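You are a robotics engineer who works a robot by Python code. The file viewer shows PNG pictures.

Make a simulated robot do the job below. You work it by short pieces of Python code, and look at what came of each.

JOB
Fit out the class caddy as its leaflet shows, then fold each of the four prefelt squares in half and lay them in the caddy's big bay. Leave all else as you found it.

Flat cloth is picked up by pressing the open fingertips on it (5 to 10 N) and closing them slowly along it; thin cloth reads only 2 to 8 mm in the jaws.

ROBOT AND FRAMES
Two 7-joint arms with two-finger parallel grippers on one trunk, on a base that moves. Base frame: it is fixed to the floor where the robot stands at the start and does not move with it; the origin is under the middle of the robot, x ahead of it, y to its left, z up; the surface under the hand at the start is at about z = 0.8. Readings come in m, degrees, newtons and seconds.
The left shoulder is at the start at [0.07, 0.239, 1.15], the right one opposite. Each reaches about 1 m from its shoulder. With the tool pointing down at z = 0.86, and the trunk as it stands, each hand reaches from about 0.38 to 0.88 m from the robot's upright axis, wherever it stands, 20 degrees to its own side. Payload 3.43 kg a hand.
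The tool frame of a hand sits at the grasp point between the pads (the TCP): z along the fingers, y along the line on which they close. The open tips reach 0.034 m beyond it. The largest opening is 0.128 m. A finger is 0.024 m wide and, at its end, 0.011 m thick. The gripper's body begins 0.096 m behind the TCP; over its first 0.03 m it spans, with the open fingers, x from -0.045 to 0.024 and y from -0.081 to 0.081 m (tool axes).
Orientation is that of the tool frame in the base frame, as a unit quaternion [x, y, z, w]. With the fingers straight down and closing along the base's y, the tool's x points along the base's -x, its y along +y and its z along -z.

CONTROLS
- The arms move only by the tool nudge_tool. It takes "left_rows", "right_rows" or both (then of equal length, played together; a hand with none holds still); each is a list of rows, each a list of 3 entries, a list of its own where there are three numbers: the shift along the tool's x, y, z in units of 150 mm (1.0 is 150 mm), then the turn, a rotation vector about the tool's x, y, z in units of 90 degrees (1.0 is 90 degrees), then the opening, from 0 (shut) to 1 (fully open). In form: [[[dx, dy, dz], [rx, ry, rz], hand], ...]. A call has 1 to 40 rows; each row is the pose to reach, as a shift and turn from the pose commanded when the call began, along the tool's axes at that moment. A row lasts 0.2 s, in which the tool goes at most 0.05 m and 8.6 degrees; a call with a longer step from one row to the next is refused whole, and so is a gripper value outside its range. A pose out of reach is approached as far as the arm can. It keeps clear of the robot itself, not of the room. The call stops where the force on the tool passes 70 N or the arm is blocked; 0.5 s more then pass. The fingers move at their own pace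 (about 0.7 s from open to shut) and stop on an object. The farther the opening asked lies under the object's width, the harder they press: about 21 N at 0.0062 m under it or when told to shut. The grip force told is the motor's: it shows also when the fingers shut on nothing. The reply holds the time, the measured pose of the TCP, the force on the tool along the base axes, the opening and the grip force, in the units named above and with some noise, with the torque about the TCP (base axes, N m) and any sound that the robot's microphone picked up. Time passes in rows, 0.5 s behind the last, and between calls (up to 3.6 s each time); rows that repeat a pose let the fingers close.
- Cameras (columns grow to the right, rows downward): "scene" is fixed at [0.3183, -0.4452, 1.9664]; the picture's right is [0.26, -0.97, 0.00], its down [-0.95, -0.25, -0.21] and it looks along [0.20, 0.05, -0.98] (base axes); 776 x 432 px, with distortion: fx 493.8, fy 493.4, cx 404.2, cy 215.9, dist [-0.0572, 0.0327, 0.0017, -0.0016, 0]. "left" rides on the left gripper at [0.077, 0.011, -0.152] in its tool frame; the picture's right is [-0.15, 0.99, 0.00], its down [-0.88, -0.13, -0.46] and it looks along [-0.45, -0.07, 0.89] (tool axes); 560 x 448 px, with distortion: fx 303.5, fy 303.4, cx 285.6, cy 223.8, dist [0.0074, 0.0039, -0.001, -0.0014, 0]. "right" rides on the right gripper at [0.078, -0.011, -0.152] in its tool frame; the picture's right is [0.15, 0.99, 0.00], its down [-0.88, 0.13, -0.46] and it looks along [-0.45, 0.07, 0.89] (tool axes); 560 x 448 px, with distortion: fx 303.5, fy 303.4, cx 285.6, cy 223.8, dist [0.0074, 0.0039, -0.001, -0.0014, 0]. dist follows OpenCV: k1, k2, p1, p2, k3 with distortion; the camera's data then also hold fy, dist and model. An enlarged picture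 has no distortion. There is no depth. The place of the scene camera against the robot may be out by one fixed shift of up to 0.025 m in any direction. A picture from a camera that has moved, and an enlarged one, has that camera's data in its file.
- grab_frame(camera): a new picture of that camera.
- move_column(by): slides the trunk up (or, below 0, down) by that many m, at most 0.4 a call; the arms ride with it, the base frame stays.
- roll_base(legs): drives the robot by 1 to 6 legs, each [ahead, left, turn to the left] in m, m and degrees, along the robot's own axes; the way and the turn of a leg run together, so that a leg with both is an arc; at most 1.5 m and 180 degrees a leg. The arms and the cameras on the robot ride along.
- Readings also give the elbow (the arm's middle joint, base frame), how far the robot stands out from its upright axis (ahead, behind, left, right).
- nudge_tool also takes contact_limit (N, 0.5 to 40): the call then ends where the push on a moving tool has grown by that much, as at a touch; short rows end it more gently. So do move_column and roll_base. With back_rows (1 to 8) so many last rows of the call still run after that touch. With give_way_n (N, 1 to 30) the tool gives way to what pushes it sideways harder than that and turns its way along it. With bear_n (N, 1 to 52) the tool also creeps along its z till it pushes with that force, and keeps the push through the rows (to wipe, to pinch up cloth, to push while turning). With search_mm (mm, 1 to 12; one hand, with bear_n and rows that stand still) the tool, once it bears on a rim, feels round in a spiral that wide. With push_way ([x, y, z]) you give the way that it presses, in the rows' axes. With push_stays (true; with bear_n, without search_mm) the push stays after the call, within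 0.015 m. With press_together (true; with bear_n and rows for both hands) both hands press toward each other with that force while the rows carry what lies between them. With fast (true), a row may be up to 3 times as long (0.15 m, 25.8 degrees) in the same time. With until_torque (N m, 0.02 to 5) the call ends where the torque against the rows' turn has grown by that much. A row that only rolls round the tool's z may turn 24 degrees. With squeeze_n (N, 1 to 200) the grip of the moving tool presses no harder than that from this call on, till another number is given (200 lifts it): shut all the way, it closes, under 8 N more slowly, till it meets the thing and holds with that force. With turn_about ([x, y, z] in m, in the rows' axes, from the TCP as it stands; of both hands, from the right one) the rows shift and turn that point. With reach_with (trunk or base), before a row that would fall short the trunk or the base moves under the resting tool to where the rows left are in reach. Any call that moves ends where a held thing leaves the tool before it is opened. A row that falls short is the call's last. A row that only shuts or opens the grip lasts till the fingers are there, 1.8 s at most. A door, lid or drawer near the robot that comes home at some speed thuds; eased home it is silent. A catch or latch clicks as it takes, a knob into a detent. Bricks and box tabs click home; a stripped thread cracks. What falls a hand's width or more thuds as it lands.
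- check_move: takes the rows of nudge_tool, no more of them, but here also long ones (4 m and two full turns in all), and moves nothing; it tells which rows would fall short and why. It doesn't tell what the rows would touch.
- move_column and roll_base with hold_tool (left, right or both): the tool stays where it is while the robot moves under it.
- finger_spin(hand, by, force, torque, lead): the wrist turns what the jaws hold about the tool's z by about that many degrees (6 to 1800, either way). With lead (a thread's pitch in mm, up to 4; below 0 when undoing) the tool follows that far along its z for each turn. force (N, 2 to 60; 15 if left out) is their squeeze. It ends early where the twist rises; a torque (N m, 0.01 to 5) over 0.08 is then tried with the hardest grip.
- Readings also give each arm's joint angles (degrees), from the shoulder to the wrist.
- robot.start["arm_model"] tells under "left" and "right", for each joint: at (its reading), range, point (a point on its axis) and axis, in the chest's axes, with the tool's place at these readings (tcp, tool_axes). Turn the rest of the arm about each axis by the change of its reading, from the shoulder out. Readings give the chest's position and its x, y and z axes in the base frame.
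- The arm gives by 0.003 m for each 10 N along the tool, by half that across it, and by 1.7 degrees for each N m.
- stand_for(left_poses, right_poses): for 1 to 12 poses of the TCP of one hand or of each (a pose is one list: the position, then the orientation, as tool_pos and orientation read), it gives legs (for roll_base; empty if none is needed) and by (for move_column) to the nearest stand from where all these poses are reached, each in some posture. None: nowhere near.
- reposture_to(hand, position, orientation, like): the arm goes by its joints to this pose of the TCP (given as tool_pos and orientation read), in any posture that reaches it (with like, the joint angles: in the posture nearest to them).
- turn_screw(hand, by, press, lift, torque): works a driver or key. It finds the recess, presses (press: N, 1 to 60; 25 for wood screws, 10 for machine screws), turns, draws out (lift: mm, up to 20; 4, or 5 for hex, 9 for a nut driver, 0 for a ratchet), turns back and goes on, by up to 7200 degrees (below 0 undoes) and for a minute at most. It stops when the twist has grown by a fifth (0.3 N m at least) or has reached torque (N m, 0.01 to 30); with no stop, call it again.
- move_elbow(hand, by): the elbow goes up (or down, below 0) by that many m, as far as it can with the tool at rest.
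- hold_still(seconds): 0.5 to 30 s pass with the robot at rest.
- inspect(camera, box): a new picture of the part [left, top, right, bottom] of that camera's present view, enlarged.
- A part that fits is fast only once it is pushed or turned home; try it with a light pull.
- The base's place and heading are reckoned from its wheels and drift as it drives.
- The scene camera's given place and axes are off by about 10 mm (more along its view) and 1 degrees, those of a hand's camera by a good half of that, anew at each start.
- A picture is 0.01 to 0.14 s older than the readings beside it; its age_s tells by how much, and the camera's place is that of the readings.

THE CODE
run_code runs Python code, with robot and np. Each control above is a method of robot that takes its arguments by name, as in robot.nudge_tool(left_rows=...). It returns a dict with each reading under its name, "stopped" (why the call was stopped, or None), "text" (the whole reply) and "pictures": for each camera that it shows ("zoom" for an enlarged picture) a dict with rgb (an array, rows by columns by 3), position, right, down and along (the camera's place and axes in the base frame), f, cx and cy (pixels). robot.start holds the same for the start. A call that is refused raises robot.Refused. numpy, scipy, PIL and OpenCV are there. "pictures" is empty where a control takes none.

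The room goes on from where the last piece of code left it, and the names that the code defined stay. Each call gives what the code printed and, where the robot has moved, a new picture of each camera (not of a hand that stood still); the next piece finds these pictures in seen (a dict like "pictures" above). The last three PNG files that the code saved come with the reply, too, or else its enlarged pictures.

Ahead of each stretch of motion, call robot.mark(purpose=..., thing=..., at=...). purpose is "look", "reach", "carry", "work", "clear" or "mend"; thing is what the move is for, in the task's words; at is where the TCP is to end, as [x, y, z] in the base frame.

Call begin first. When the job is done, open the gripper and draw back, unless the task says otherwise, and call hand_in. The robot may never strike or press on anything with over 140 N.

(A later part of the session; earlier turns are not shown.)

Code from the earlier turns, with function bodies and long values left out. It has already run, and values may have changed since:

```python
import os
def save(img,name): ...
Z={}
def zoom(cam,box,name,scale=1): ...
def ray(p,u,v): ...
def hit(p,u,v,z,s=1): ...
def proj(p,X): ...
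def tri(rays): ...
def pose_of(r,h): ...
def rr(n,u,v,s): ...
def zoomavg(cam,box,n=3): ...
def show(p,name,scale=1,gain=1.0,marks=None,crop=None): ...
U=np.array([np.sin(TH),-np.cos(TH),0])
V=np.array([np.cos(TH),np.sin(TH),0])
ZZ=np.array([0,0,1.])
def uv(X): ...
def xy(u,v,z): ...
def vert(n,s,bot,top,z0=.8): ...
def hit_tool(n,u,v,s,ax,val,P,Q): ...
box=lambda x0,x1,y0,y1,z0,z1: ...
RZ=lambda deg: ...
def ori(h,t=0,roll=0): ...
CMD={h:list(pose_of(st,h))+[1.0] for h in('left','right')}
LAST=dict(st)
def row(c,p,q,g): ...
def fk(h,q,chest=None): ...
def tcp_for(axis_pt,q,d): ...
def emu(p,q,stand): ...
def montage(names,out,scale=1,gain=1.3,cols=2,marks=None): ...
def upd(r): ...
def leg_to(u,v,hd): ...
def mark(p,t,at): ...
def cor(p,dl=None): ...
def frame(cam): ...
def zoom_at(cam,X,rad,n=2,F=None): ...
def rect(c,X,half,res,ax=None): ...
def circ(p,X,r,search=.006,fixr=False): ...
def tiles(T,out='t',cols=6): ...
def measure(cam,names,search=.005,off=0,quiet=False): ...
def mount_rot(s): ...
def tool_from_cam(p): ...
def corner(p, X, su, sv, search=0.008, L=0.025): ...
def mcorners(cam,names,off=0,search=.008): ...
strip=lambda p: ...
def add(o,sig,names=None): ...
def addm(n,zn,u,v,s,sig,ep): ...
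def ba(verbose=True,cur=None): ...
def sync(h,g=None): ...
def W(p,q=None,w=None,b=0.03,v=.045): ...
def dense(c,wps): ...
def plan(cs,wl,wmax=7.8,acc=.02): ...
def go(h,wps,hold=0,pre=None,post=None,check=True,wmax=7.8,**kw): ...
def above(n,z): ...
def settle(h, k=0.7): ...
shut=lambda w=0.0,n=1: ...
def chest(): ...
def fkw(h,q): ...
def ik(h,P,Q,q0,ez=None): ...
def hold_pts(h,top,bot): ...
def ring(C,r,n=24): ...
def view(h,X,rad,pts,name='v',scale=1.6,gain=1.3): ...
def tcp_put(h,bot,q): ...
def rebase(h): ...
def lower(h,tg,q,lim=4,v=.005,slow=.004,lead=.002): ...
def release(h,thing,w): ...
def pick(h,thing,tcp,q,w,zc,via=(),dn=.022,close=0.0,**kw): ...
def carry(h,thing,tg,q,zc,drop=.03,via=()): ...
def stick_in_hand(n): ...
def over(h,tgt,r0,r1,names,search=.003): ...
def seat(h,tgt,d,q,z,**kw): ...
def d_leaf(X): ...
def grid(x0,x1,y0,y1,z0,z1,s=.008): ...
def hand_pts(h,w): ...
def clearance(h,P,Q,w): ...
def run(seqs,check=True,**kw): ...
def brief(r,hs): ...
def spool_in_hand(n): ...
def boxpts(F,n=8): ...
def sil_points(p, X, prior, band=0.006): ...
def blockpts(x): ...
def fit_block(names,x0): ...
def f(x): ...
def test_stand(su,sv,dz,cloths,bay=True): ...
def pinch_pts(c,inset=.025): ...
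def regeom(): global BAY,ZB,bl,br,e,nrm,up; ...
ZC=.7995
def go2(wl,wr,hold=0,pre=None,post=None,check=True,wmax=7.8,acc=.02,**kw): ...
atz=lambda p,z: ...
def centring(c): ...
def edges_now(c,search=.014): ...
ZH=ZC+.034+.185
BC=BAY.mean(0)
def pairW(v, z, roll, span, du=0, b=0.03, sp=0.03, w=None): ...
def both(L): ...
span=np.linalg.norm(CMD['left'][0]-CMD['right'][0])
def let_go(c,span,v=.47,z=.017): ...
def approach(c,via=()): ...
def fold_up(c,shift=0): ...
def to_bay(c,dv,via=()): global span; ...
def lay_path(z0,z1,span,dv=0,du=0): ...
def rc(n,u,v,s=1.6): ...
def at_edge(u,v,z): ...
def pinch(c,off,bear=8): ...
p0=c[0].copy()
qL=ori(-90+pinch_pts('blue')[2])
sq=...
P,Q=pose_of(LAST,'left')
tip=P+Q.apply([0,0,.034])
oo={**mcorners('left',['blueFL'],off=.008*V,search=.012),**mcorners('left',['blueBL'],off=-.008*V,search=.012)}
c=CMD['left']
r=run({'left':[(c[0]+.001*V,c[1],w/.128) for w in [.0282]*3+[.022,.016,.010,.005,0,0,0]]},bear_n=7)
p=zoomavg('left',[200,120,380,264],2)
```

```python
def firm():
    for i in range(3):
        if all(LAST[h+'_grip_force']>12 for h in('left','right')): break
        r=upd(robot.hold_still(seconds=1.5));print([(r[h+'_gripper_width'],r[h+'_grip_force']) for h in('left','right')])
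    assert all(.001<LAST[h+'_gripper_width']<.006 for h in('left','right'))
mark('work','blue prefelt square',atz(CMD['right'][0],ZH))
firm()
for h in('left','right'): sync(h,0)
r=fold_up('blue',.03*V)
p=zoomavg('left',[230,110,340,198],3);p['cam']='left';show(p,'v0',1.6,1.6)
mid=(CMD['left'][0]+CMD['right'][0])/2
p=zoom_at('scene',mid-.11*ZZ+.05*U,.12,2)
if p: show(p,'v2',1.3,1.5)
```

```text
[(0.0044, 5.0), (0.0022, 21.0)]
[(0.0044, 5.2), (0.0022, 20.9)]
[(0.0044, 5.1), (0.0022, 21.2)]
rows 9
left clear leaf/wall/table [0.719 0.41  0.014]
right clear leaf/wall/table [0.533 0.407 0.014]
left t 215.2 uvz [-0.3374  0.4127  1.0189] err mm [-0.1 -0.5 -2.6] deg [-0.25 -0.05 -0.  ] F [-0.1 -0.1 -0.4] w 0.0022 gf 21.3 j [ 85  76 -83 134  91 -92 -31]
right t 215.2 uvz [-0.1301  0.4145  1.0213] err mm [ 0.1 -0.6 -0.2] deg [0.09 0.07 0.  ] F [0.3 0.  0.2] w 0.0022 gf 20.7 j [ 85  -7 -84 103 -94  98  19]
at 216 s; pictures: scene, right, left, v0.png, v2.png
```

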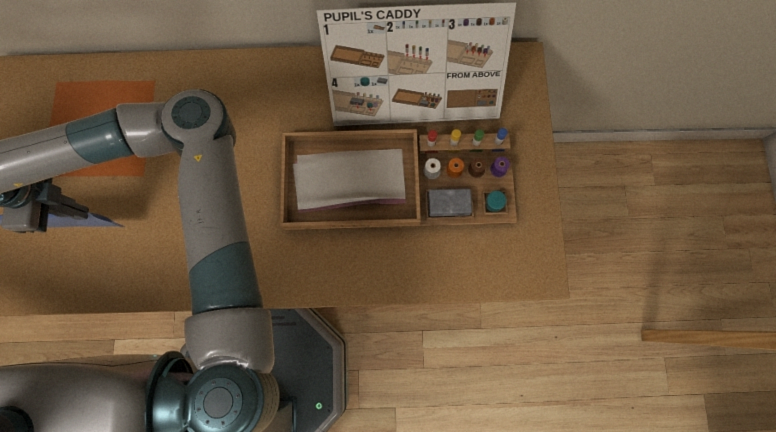

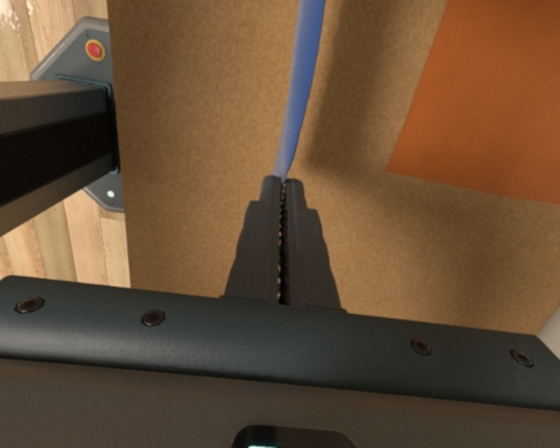

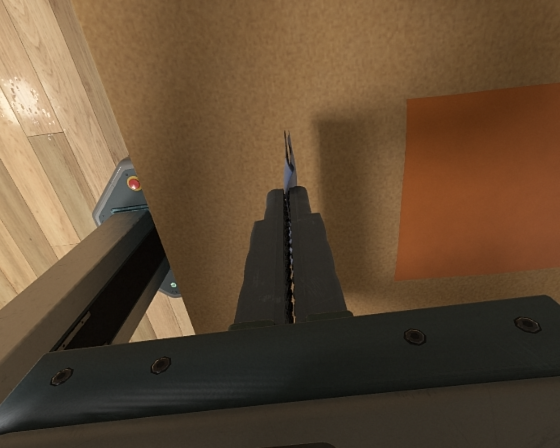

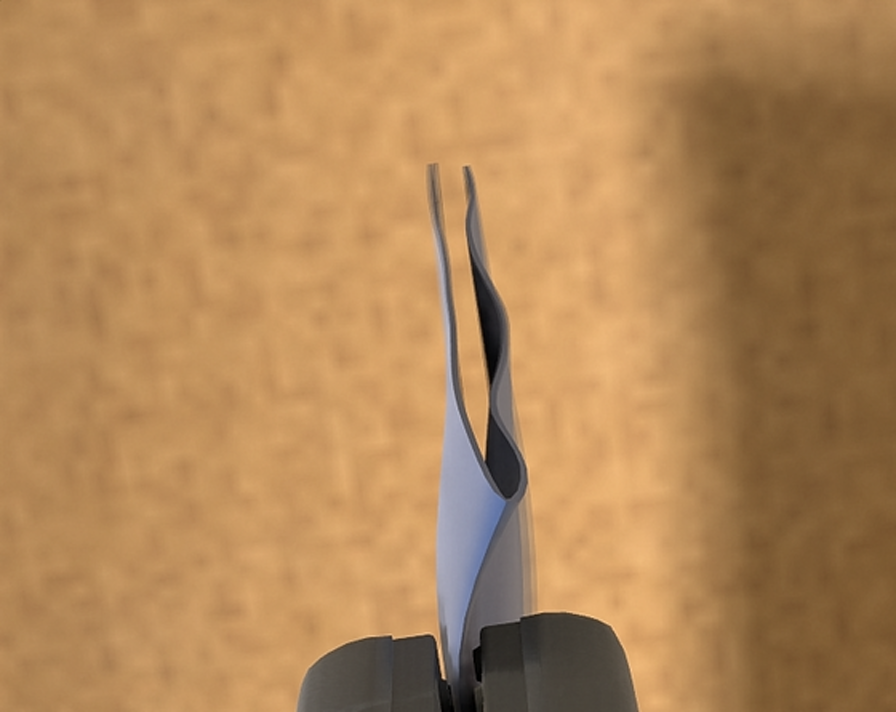

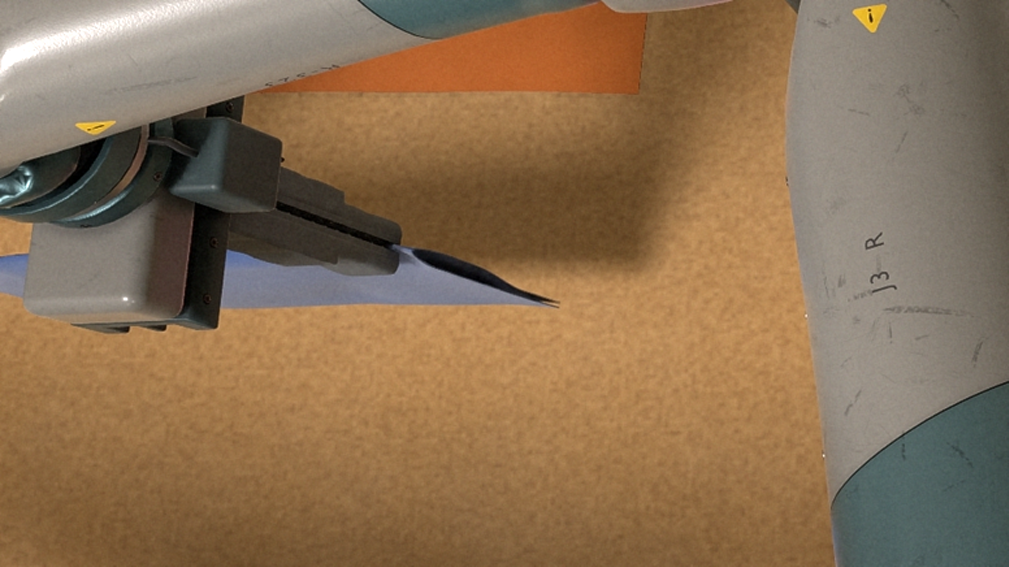

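```python
r=to_bay('blue',.010,via=[pairW(.50,.172,-6,.207,du=-.34,b=.1,sp=.04)])
p=zoomavg('left',[170,100,350,244],2);p['cam']='left';show(p,'v0',1.6,1.5)
p=zoomavg('right',[130,0,410,224],2);p['cam']='right';show(p,'v1',1.6,1.5)
```

```text
span 0.20727937668760008
rows 23
left clear leaf/wall/table [0.133 0.28  0.143]
right clear leaf/wall/table [0.127 0.279 0.143]
left t 221.7 uvz [0.3016 0.5889 0.9751] err mm [-0.6  1.4 -1.1] deg [-0.13  0.23  0.13] F [ 1.  -0.5 -0.2] w 0.0022 gf 20.4 j [ 87 -18 -98  78  59 -86   9]
right t 221.7 uvz [0.5101 0.5882 0.9753] err mm [ 0.6 -0.3 -0.9] deg [-0.01  0.08 -0.  ] F [ 0.1 -1.5  1. ] w 0.0022 gf 21.2 j [  72   79  -81  118 -118   62  -44]
at 222 s; pictures: scene, right, left, v0.png, v1.png
```

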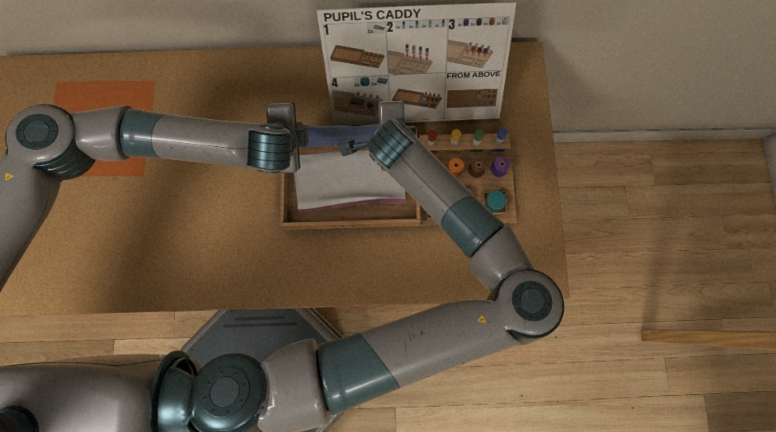

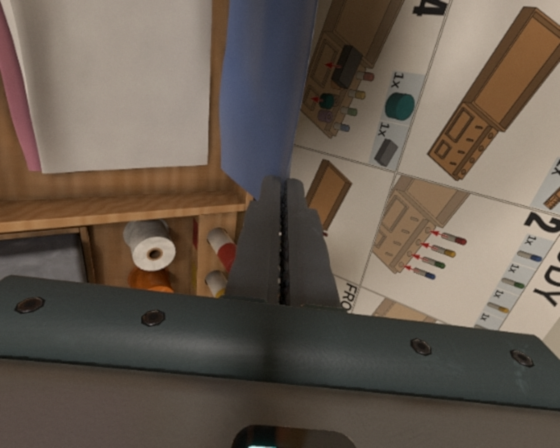

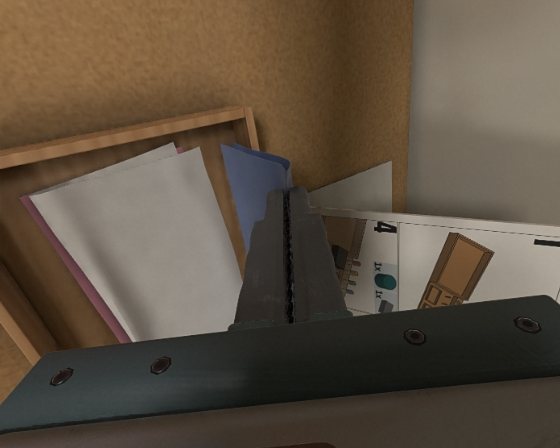

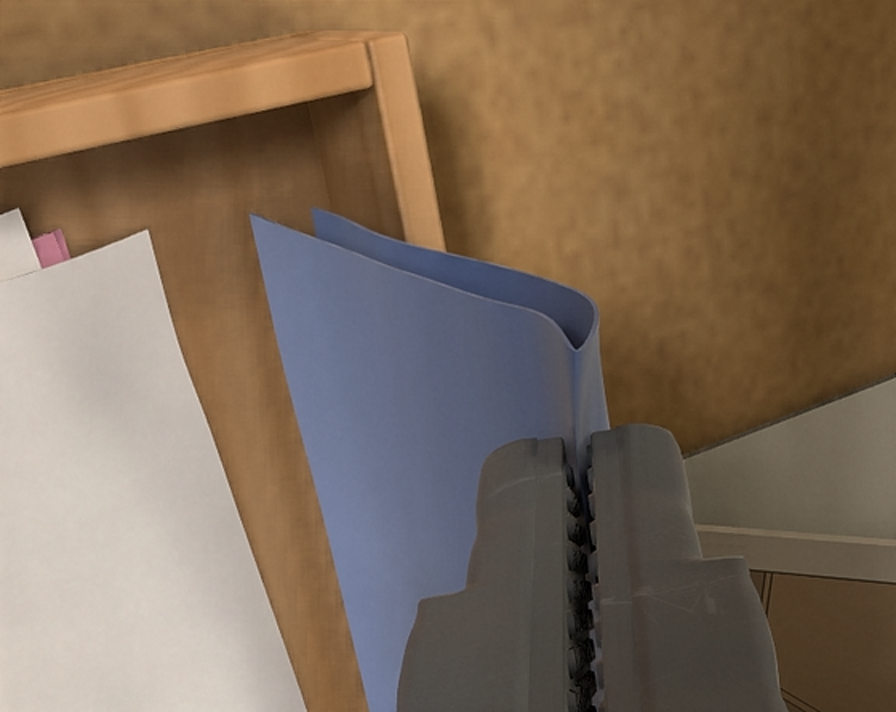

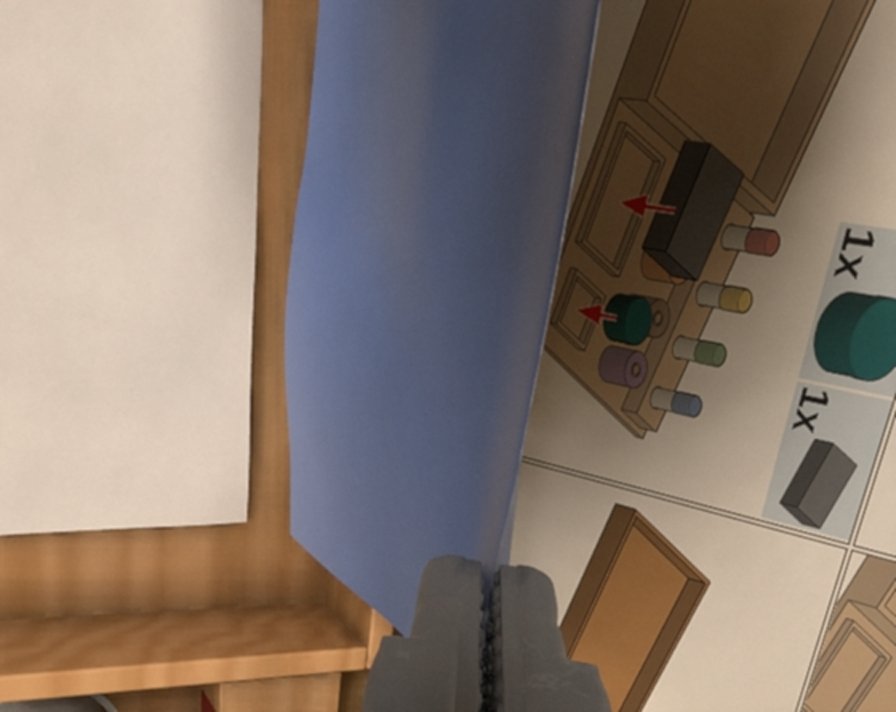

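```python
for h in('left','right'): settle(h,.6)
r=go2(*both(lay_path(-.001,.007,span,.012)),hold=0,acc=.012)
p=zoom_at('scene',atz(BC,.82),.15,2);show(p,'v1',1.3,1.4)
r=let_go('blue',span,.482,.024)
p=zoom_at('scene',atz(BC,.82),.15,3);show(p,'v2',1.6,1.4)
p=zoomavg('left',[215,95,415,255],2);p['cam']='left';show(p,'v0',1.6,1.5)
```

```text
rows 13
left clear leaf/wall/table [0.124 0.279 0.031]
right clear leaf/wall/table [0.117 0.279 0.031]
left t 225.1 uvz [0.302  0.4628 0.8616] err mm [-0.7  0.7 -1. ] deg [0.04 0.09 0.06] F [ 0.5 -0.2 -0.5] w 0.0022 gf 20.7 j [  76  -23 -110   90   46  -93   30]
right t 225.1 uvz [0.5097 0.4634 0.8621] err mm [-0.3  0.5 -0.5] deg [-0.22  0.07 -0.04] F [-0.2 -1.7  0.7] w 0.0022 gf 21.0 j [  53   88  -90  130 -155   45  -18]
rows 7
left clear leaf/wall/table [0.177 0.396 0.025]
right clear leaf/wall/table [0.173 0.395 0.025]
left t 227.3 uvz [0.293  0.4485 0.9514] err mm [ 0.2 -0.3  0.1] deg [ 0.15 -0.01 -0.12] F [ 0.1 -0.4 -0.9] w 0.0332 gf 0.1 j [ 81 -18 -95  95  61 -97  23]
right t 227.3 uvz [0.5005 0.4494 0.9509] err mm [ 0.5 -0.2 -0.4] deg [0.29 0.15 0.26] F [-0.2 -1.1  0. ] w 0.0332 gf 0.1 j [  62   90  -77  135 -119   64  -39]
at 227 s; pictures: scene, right, left, v1.png, v2.png, v0.png
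```

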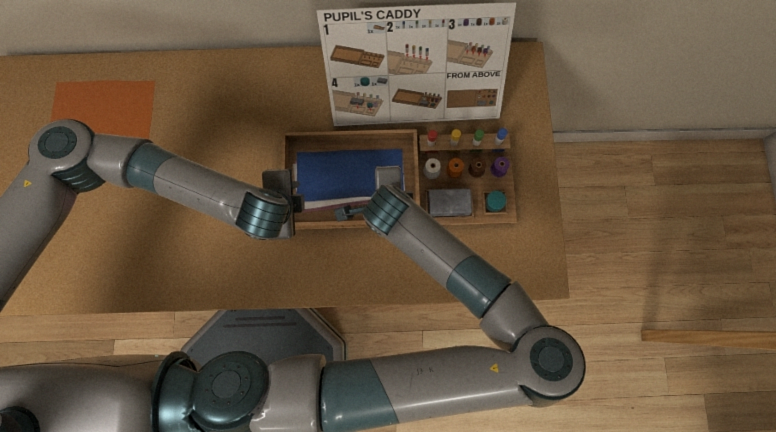

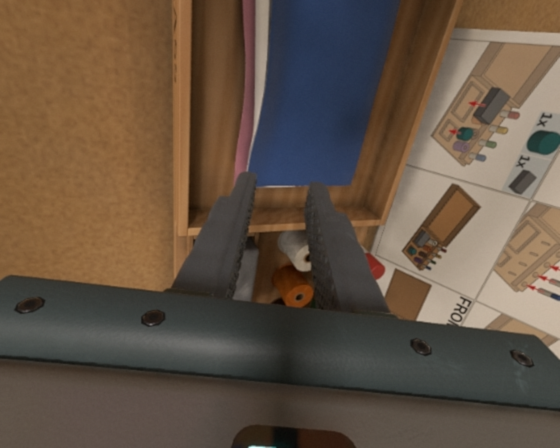

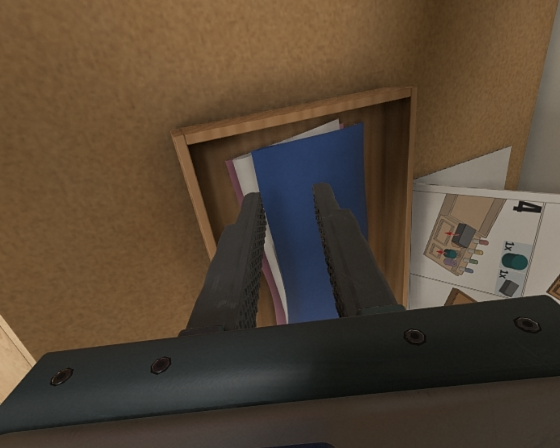

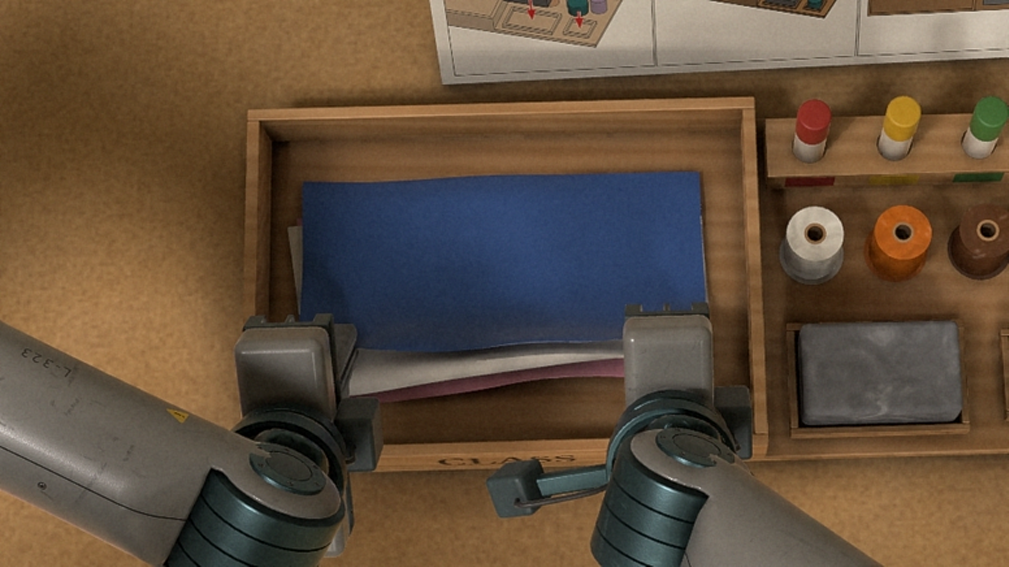

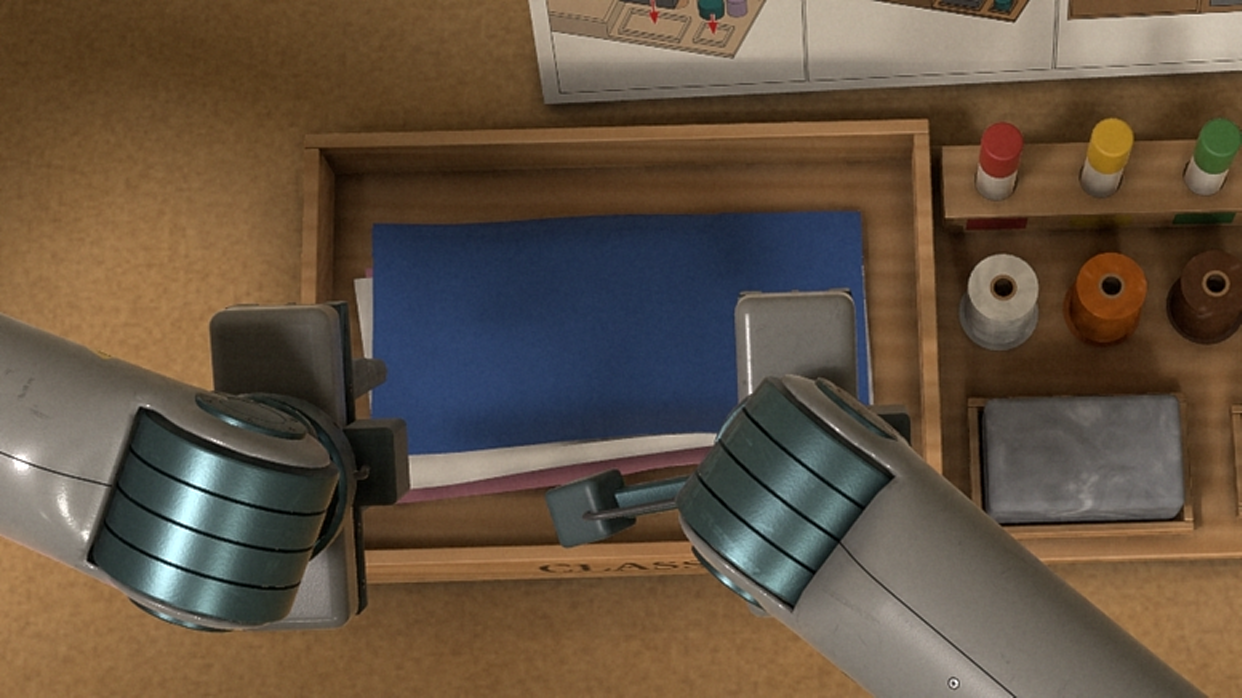

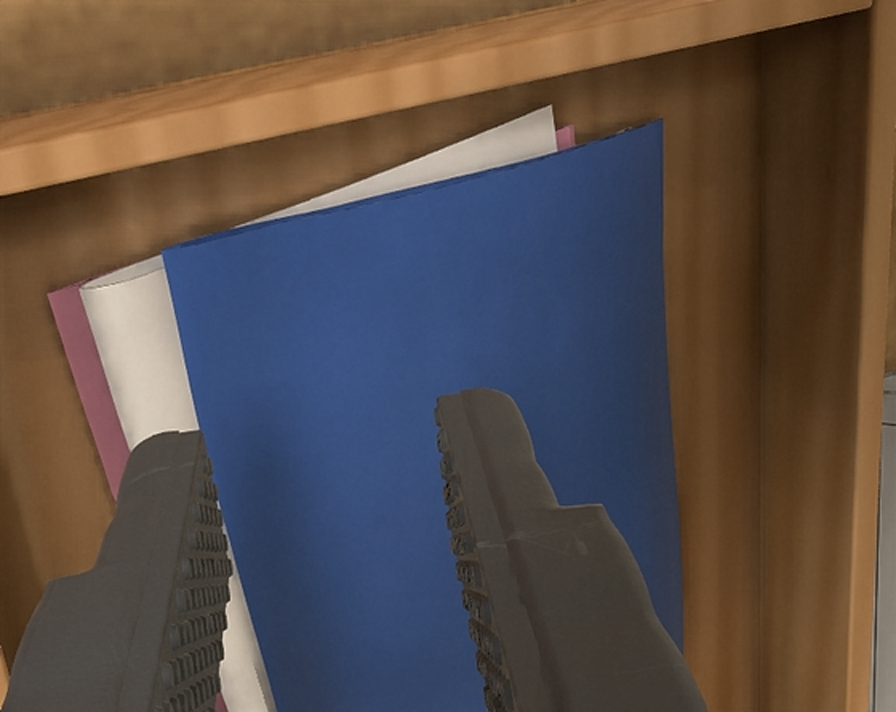

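```python
W0=.042
def approach(c,via=()):
    pl,pr,yw=pinch_pts(c);qc=ori(-90+yw);zt=ZC+.034+.005
    mark('reach',c+' prefelt square',atz(pr,ZC+.034))
    for h in('left','right'):
        P,Q=tool_from_cam(frame(h));CMD[h][0]=P;CMD[h][1]=Q
    wl=[[W(atz(p,zt+.085),qc,W0,b=.06,v=.045),W(atz(p,zt+.015),b=0),W(atz(p,zt),v=.012)] for p in(pl,pr)]
    return go2([a[0] for a in via]+wl[0],[a[1] for a in via]+wl[1],hold=1)
r=approach('orange')
off=centring('orange')
for h in('left','right'):
    P,Q=tool_from_cam(frame(h));print(h,uv(P),np.degrees(uv(Q.apply([0,0,1]))[:2]))
p=zoom_at('scene',atz(BC,.82),.15,3);show(p,'v2',1.6,1.3)
```

```text
rows 21
left clear leaf/wall/table [0.23  0.138 0.007]
right clear leaf/wall/table [0.161 0.142 0.007]
left t 233.0 uvz [-0.3408  0.6849  0.8378] err mm [-0.6  0.9 -0.7] deg [-0.16  0.02  0.13] F [ 0.1  0.1 -0.6] w 0.0422 gf 0.0 j [ 76  45 -94  75  84 -74 -60]
right t 233.0 uvz [-0.1282  0.6823  0.8373] err mm [ 2.   2.  -1.2] deg [-0.21 -0.3  -0.19] F [-0.2  0.5  0.5] w 0.0422 gf 0.0 j [  72  -18  -84   34 -109   82  -36]
left orangeFL [-0.2  1. ]
left orangeBL [0.8 1. ]
left edge len 0.2604 middle is off by mm 0.1
right orangeFR [-0.9  1. ]
right orangeBR [-0.4  1.2]
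right edge len 0.2609 middle is off by mm -0.7
left [-0.3403  0.6843  0.8378] [-0.024  -0.1532]
right [-0.1288  0.6823  0.8372] [ 0.2428 -0.146 ]
at 233 s; pictures: scene, right, left, v2.png
```

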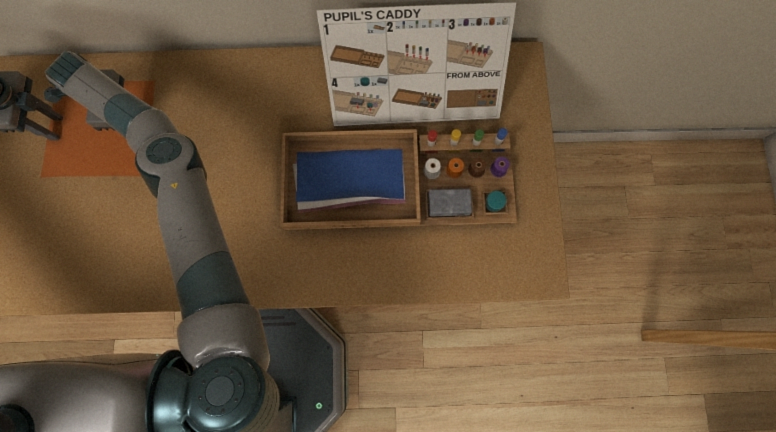

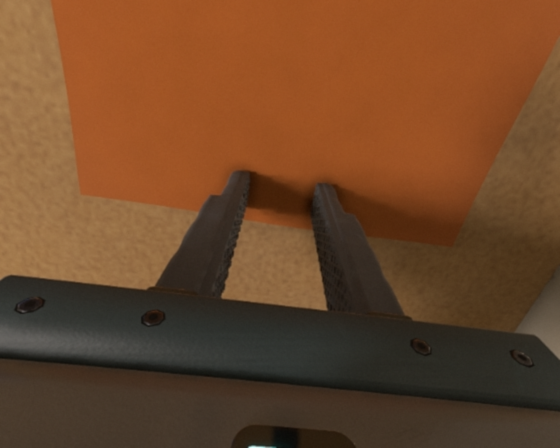

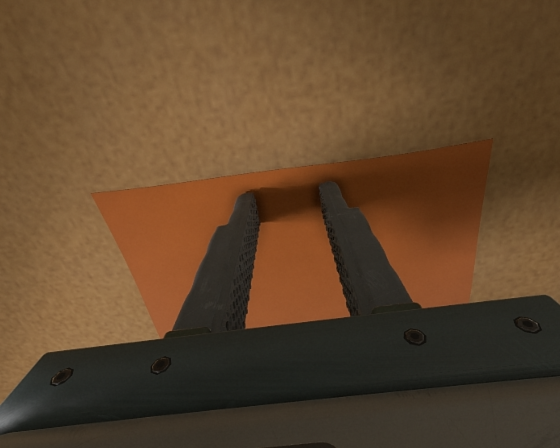

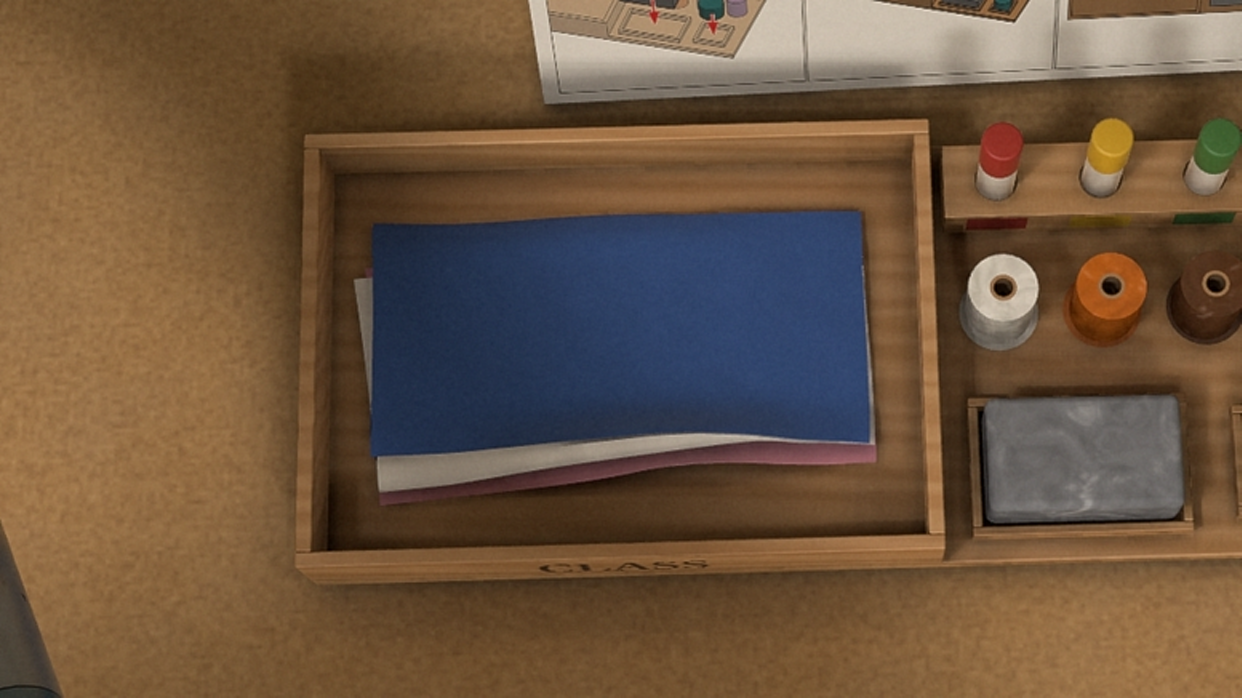

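```python
def pinch(c,off,bear=7):
    mark('work',c+' prefelt square',CMD['right'][0]-.003*ZZ)
    ws=[W0]*4+[.037,.032,.027,.022,.017,.012,.006,0,0]
    sq={};qc=ori(-90+pinch_pts(c)[2])
    for h in('left','right'):
        P,Q=tool_from_cam(frame(h));CMD[h][0]=P;CMD[h][1]=Q
        p=P+np.clip(off.get(h,0),-.003,.003)*V-.0015*ZZ;sq[h]=[(p,qc,w/.128) for w in ws]
    return run(sq,bear_n=bear)
r=pinch('orange',off)
edges_now('orange')
p=zoomavg('left',[200,120,380,264],2);p['cam']='left';show(p,'v0',1.6,1.4)
p=zoomavg('right',[170,20,420,220],2);p['cam']='right';show(p,'v1',1.6,1.4)
```

```text
left clear leaf/wall/table [0.655 0.138 0.005]
right clear leaf/wall/table [0.445 0.141 0.004]
left t 240.7 uvz [-0.3403  0.6853  0.8353] err mm [ 0.   0.9 -1. ] deg [ 0.07 -0.09 -0.03] F [ 1.6 -0.4  6.1] w 0.0055 gf 2.6 j [ 76  45 -93  74  84 -74 -61]
right t 240.7 uvz [-0.1285  0.6803  0.8358] err mm [ 0.2 -1.3  0.1] deg [ 0.02  0.16 -0.12] F [-0.7 -0.7  7.4] w 0.0029 gf 2.7 j [  72  -18  -84   35 -109   82  -36]
left orangeFL [-1.  16.5]
left orangeBL [  1.9 -13.6]
left front/back half [0.115  0.1154]
right orangeFR [-1.5 14.6]
right orangeBR [  0.8 -16.4]
right front/back half [0.1159 0.1139]
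at 241 s; pictures: scene, right, left, v0.png, v1.png
```

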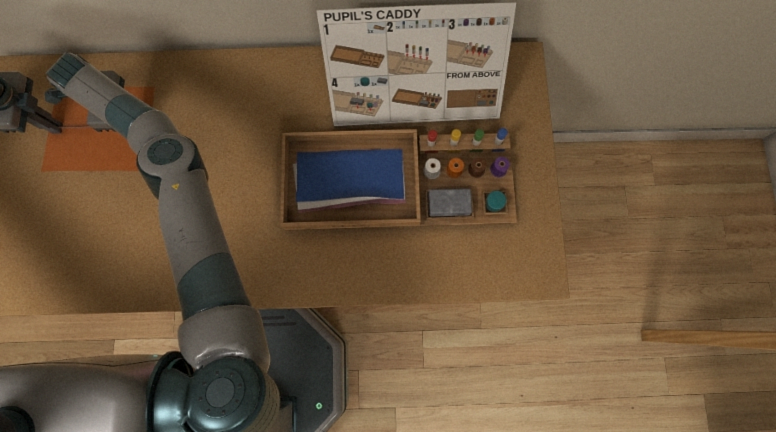

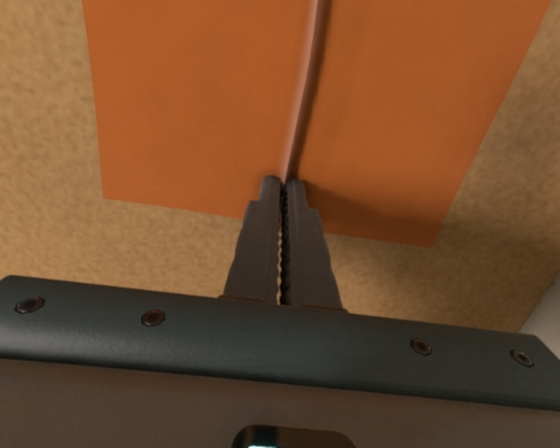

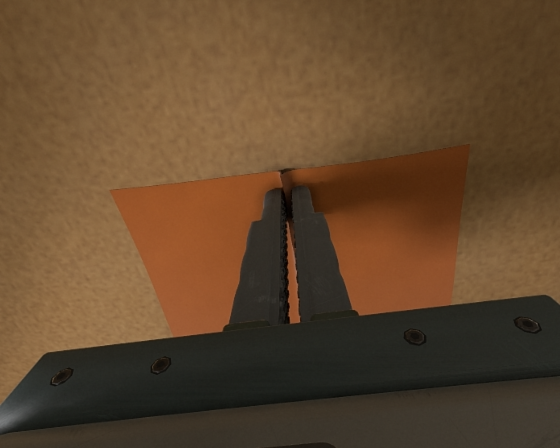

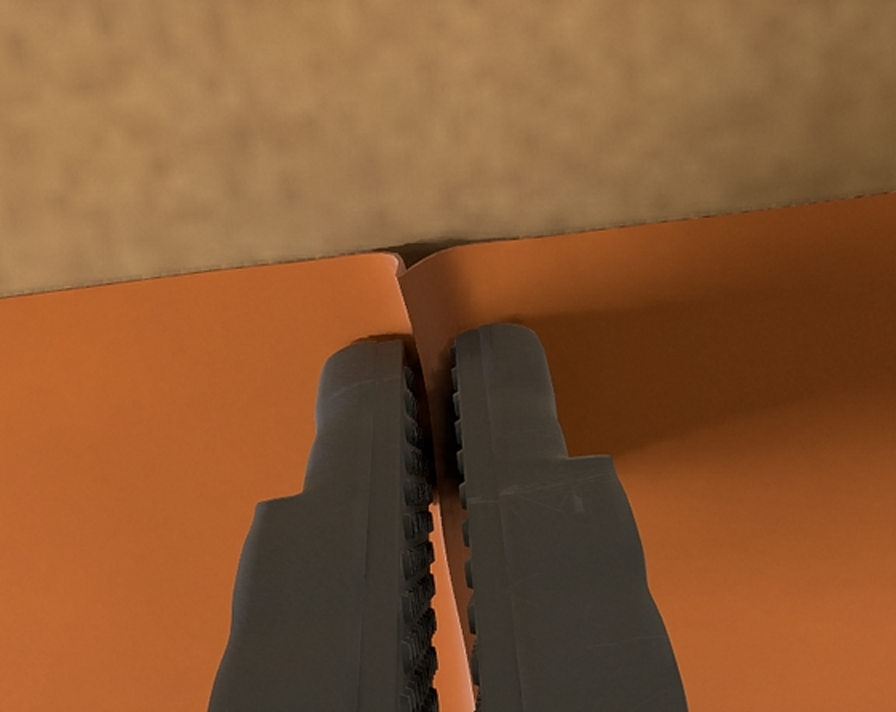

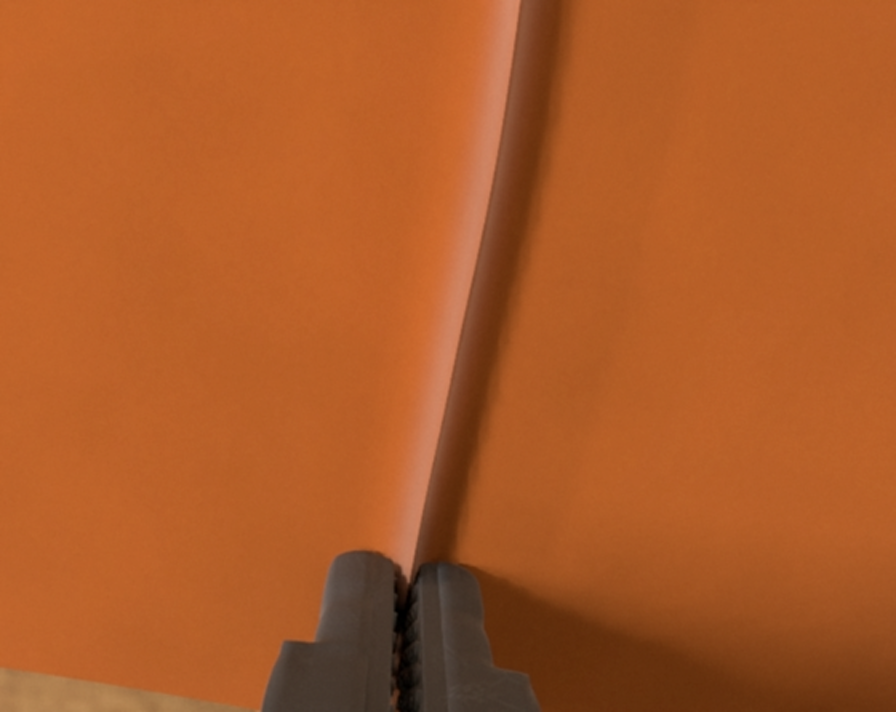

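```python
for h in('left','right'): sync(h,0)
mark('work','orange prefelt square',atz(CMD['right'][0],ZH))
r=run({h:[(CMD[h][0]+.0028*ZZ,CMD[h][1],0)]*3 for h in('left','right')})
assert all(.001<r[h+'_gripper_width']<.005 for h in('left','right'))
for h in('left','right'): sync(h,0)
r=fold_up('orange',-.02*V+.01*U)
p=zoomavg('left',[230,110,340,198],3);p['cam']='left';show(p,'v0',1.6,1.4)
```

```text
left clear leaf/wall/table [0.656 0.137 0.007]
right clear leaf/wall/table [0.444 0.142 0.007]
left t 242.4 uvz [-0.3404  0.6853  0.8354] err mm [-0.1  0.  -2.7] deg [ 0.07 -0.09 -0.09] F [0.4 1.2 1.8] w 0.0022 gf 20.8 j [ 76  45 -93  75  83 -74 -60]
right t 242.4 uvz [-0.1284  0.681   0.8359] err mm [ 0.1  0.7 -2.7] deg [-0.25 -0.04  0.  ] F [-0.3 -2.3  4.1] w 0.0026 gf 2.4 j [  72  -18  -84   35 -109   82  -36]
rows 9
left clear leaf/wall/table [0.656 0.137 0.014]
right clear leaf/wall/table [0.444 0.141 0.014]
left t 244.7 uvz [-0.3312  0.6648  1.0193] err mm [-0.8 -0.5 -2.2] deg [-0.16  0.02 -0.  ] F [ 0.7  0.4 -0.3] w 0.0022 gf 20.3 j [ 90  50 -88  87  90 -91 -54]
right t 244.7 uvz [-0.1185  0.6605  1.0201] err mm [-0.1 -0.4 -1.4] deg [ 0.35  0.11 -0.  ] F [-0.6  0.3  0.2] w 0.0026 gf 2.3 j [  85  -10  -79   57 -101   97  -23]
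at 245 s; pictures: scene, right, left, v0.png
```

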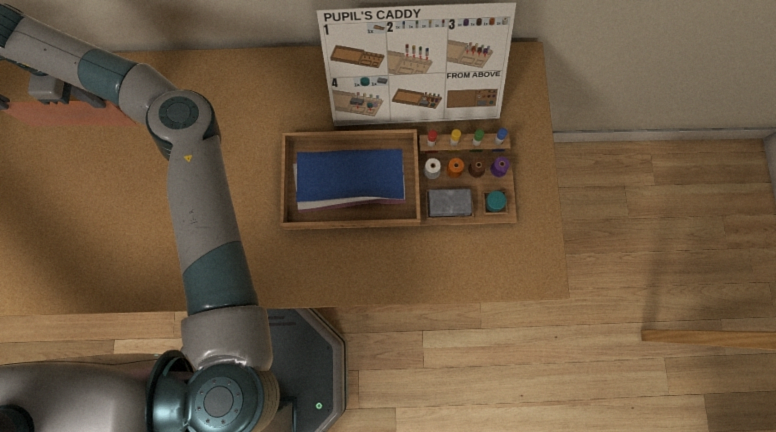

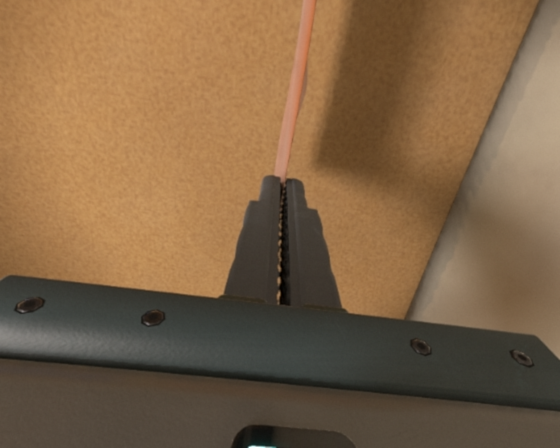

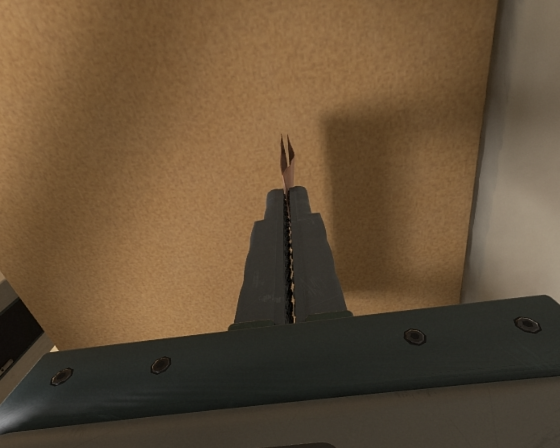

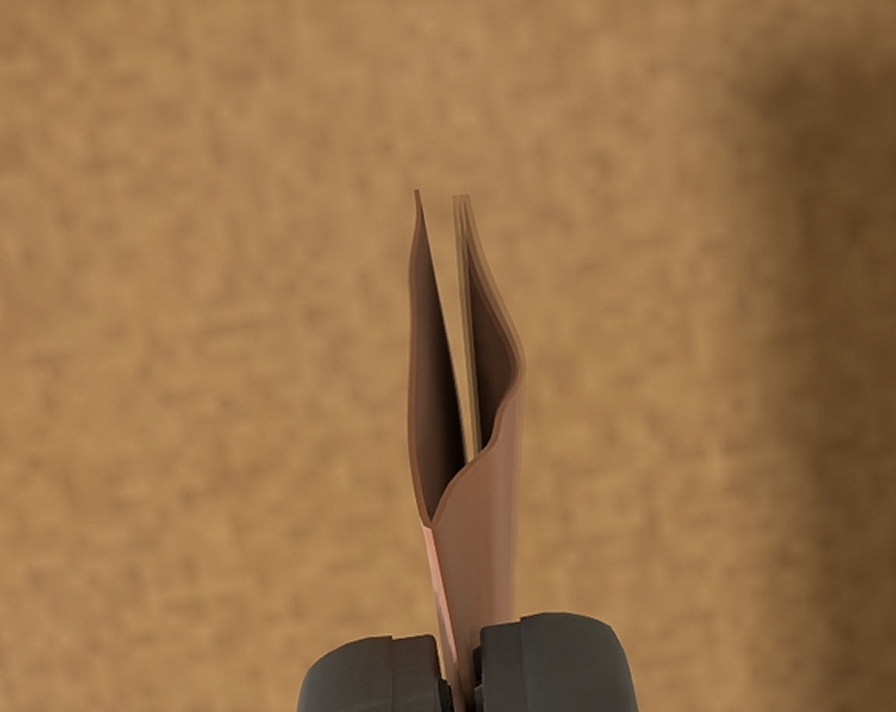

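```python
r=to_bay('orange',.013,via=[pairW(.585,.172,-6,.212,du=-.30,b=.1,sp=.04)])
p=zoomavg('left',[170,100,350,244],2);p['cam']='left';show(p,'v0',1.6,1.5)
p=zoomavg('right',[130,0,410,224],2);p['cam']='right';show(p,'v1',1.6,1.5)
```

```text
span 0.2127319675084119
rows 23
left clear leaf/wall/table [0.131 0.16  0.143]
right clear leaf/wall/table [0.124 0.164 0.143]
left t 251.1 uvz [0.3003 0.5915 0.976 ] err mm [ 0.8  1.  -0.2] deg [0.08 0.14 0.02] F [ 1.2 -0.5 -0.5] w 0.0022 gf 21.6 j [  89  -18 -100   78   61  -84   10]
right t 251.1 uvz [0.5123 0.5932 0.9783] err mm [0.1 1.7 2.1] deg [-0.18  0.02  0.31] F [-0.4 -1.6  0.4] w 0.0024 gf 2.3 j [  68   78  -76  117 -117   63  -46]
at 252 s; pictures: scene, right, left, v0.png, v1.png
```

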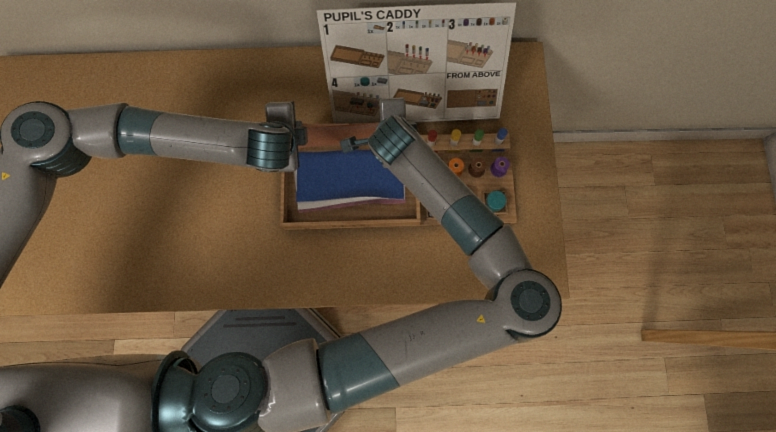

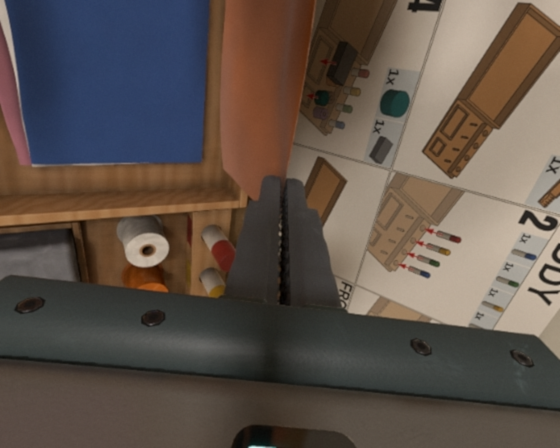

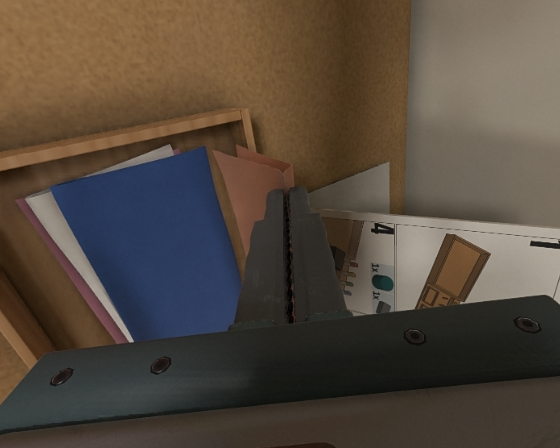

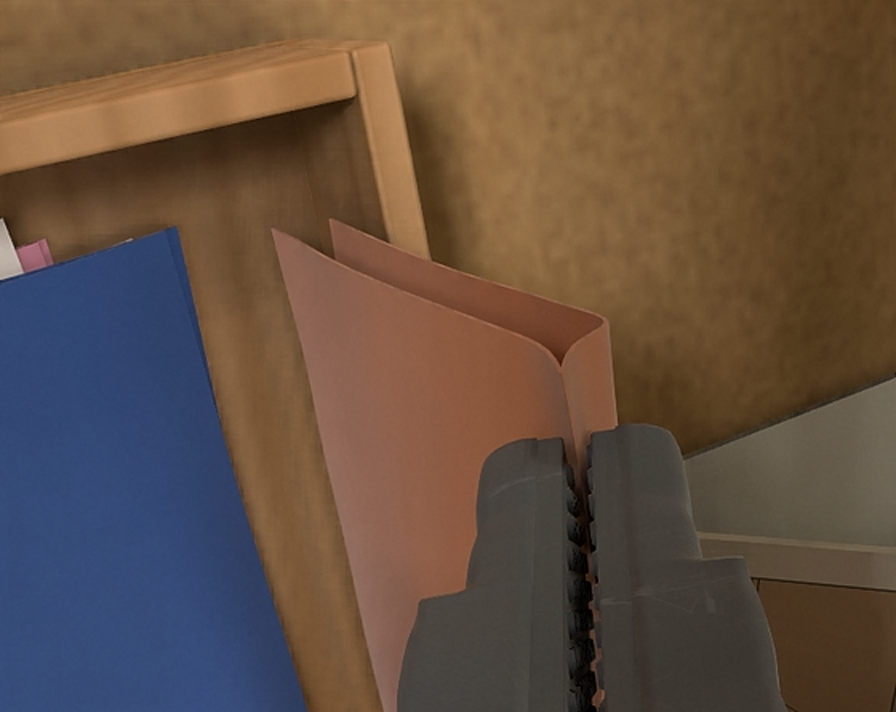

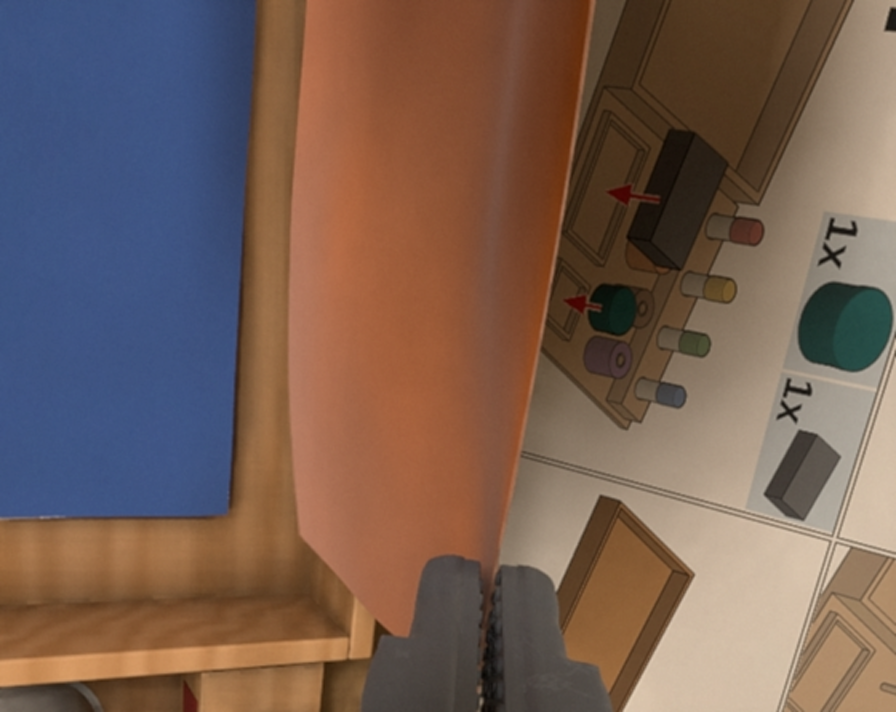

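```python
for h in('left','right'): settle(h,.7)
r=go2(*both(lay_path(-.001,.010,span,.015)),hold=0,acc=.012)
p=zoom_at('scene',atz(BC,.82),.15,2);show(p,'v1',1.3,1.4)
if r['stopped'] is None:
    r=let_go('orange',span,.485,.027)
    p=zoom_at('scene',atz(BC,.82),.15,3);show(p,'v2',1.6,1.4)
    p=zoomavg('left',[195,95,395,255],2);p['cam']='left';Z['lo']=p;show(p,'v0',1.6,1.5)
```

```text
rows 13
left clear leaf/wall/table [0.123 0.276 0.034]
right clear leaf/wall/table [0.115 0.275 0.034]
left t 254.9 uvz [0.3001 0.4656 0.8652] err mm [ 0.1  0.6 -0.4] deg [-0.22  0.07 -0.04] F [ 0.9 -0.1  0. ] w 0.0022 gf 21.2 j [  77  -22 -110   91   46  -92   30]
right t 254.9 uvz [0.5123 0.4672 0.8665] err mm [-0.5  1.3  0.9] deg [-0.15 -0.02 -0.07] F [-0.5 -1.6  0.7] w 0.0024 gf 2.4 j [  49   88  -85  130 -153   45  -20]
rows 7
left clear leaf/wall/table [0.177 0.393 0.028]
right clear leaf/wall/table [0.172 0.392 0.029]
left t 257.1 uvz [0.2899 0.4516 0.9536] err mm [-0.1 -0.1 -0.7] deg [ 0.5  -0.06 -0.11] F [ 0.2 -0.4 -0.6] w 0.0332 gf 0.0 j [ 82 -18 -95  96  61 -97  23]
right t 257.1 uvz [0.5027 0.4521 0.9538] err mm [-0.1 -0.6 -0.5] deg [ 0.07 -0.13  0.11] F [ 0.  -1.   0.5] w 0.0334 gf 0.0 j [  57   90  -72  134 -118   64  -40]
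at 257 s; pictures: scene, right, left, v1.png, v2.png, v0.png
```

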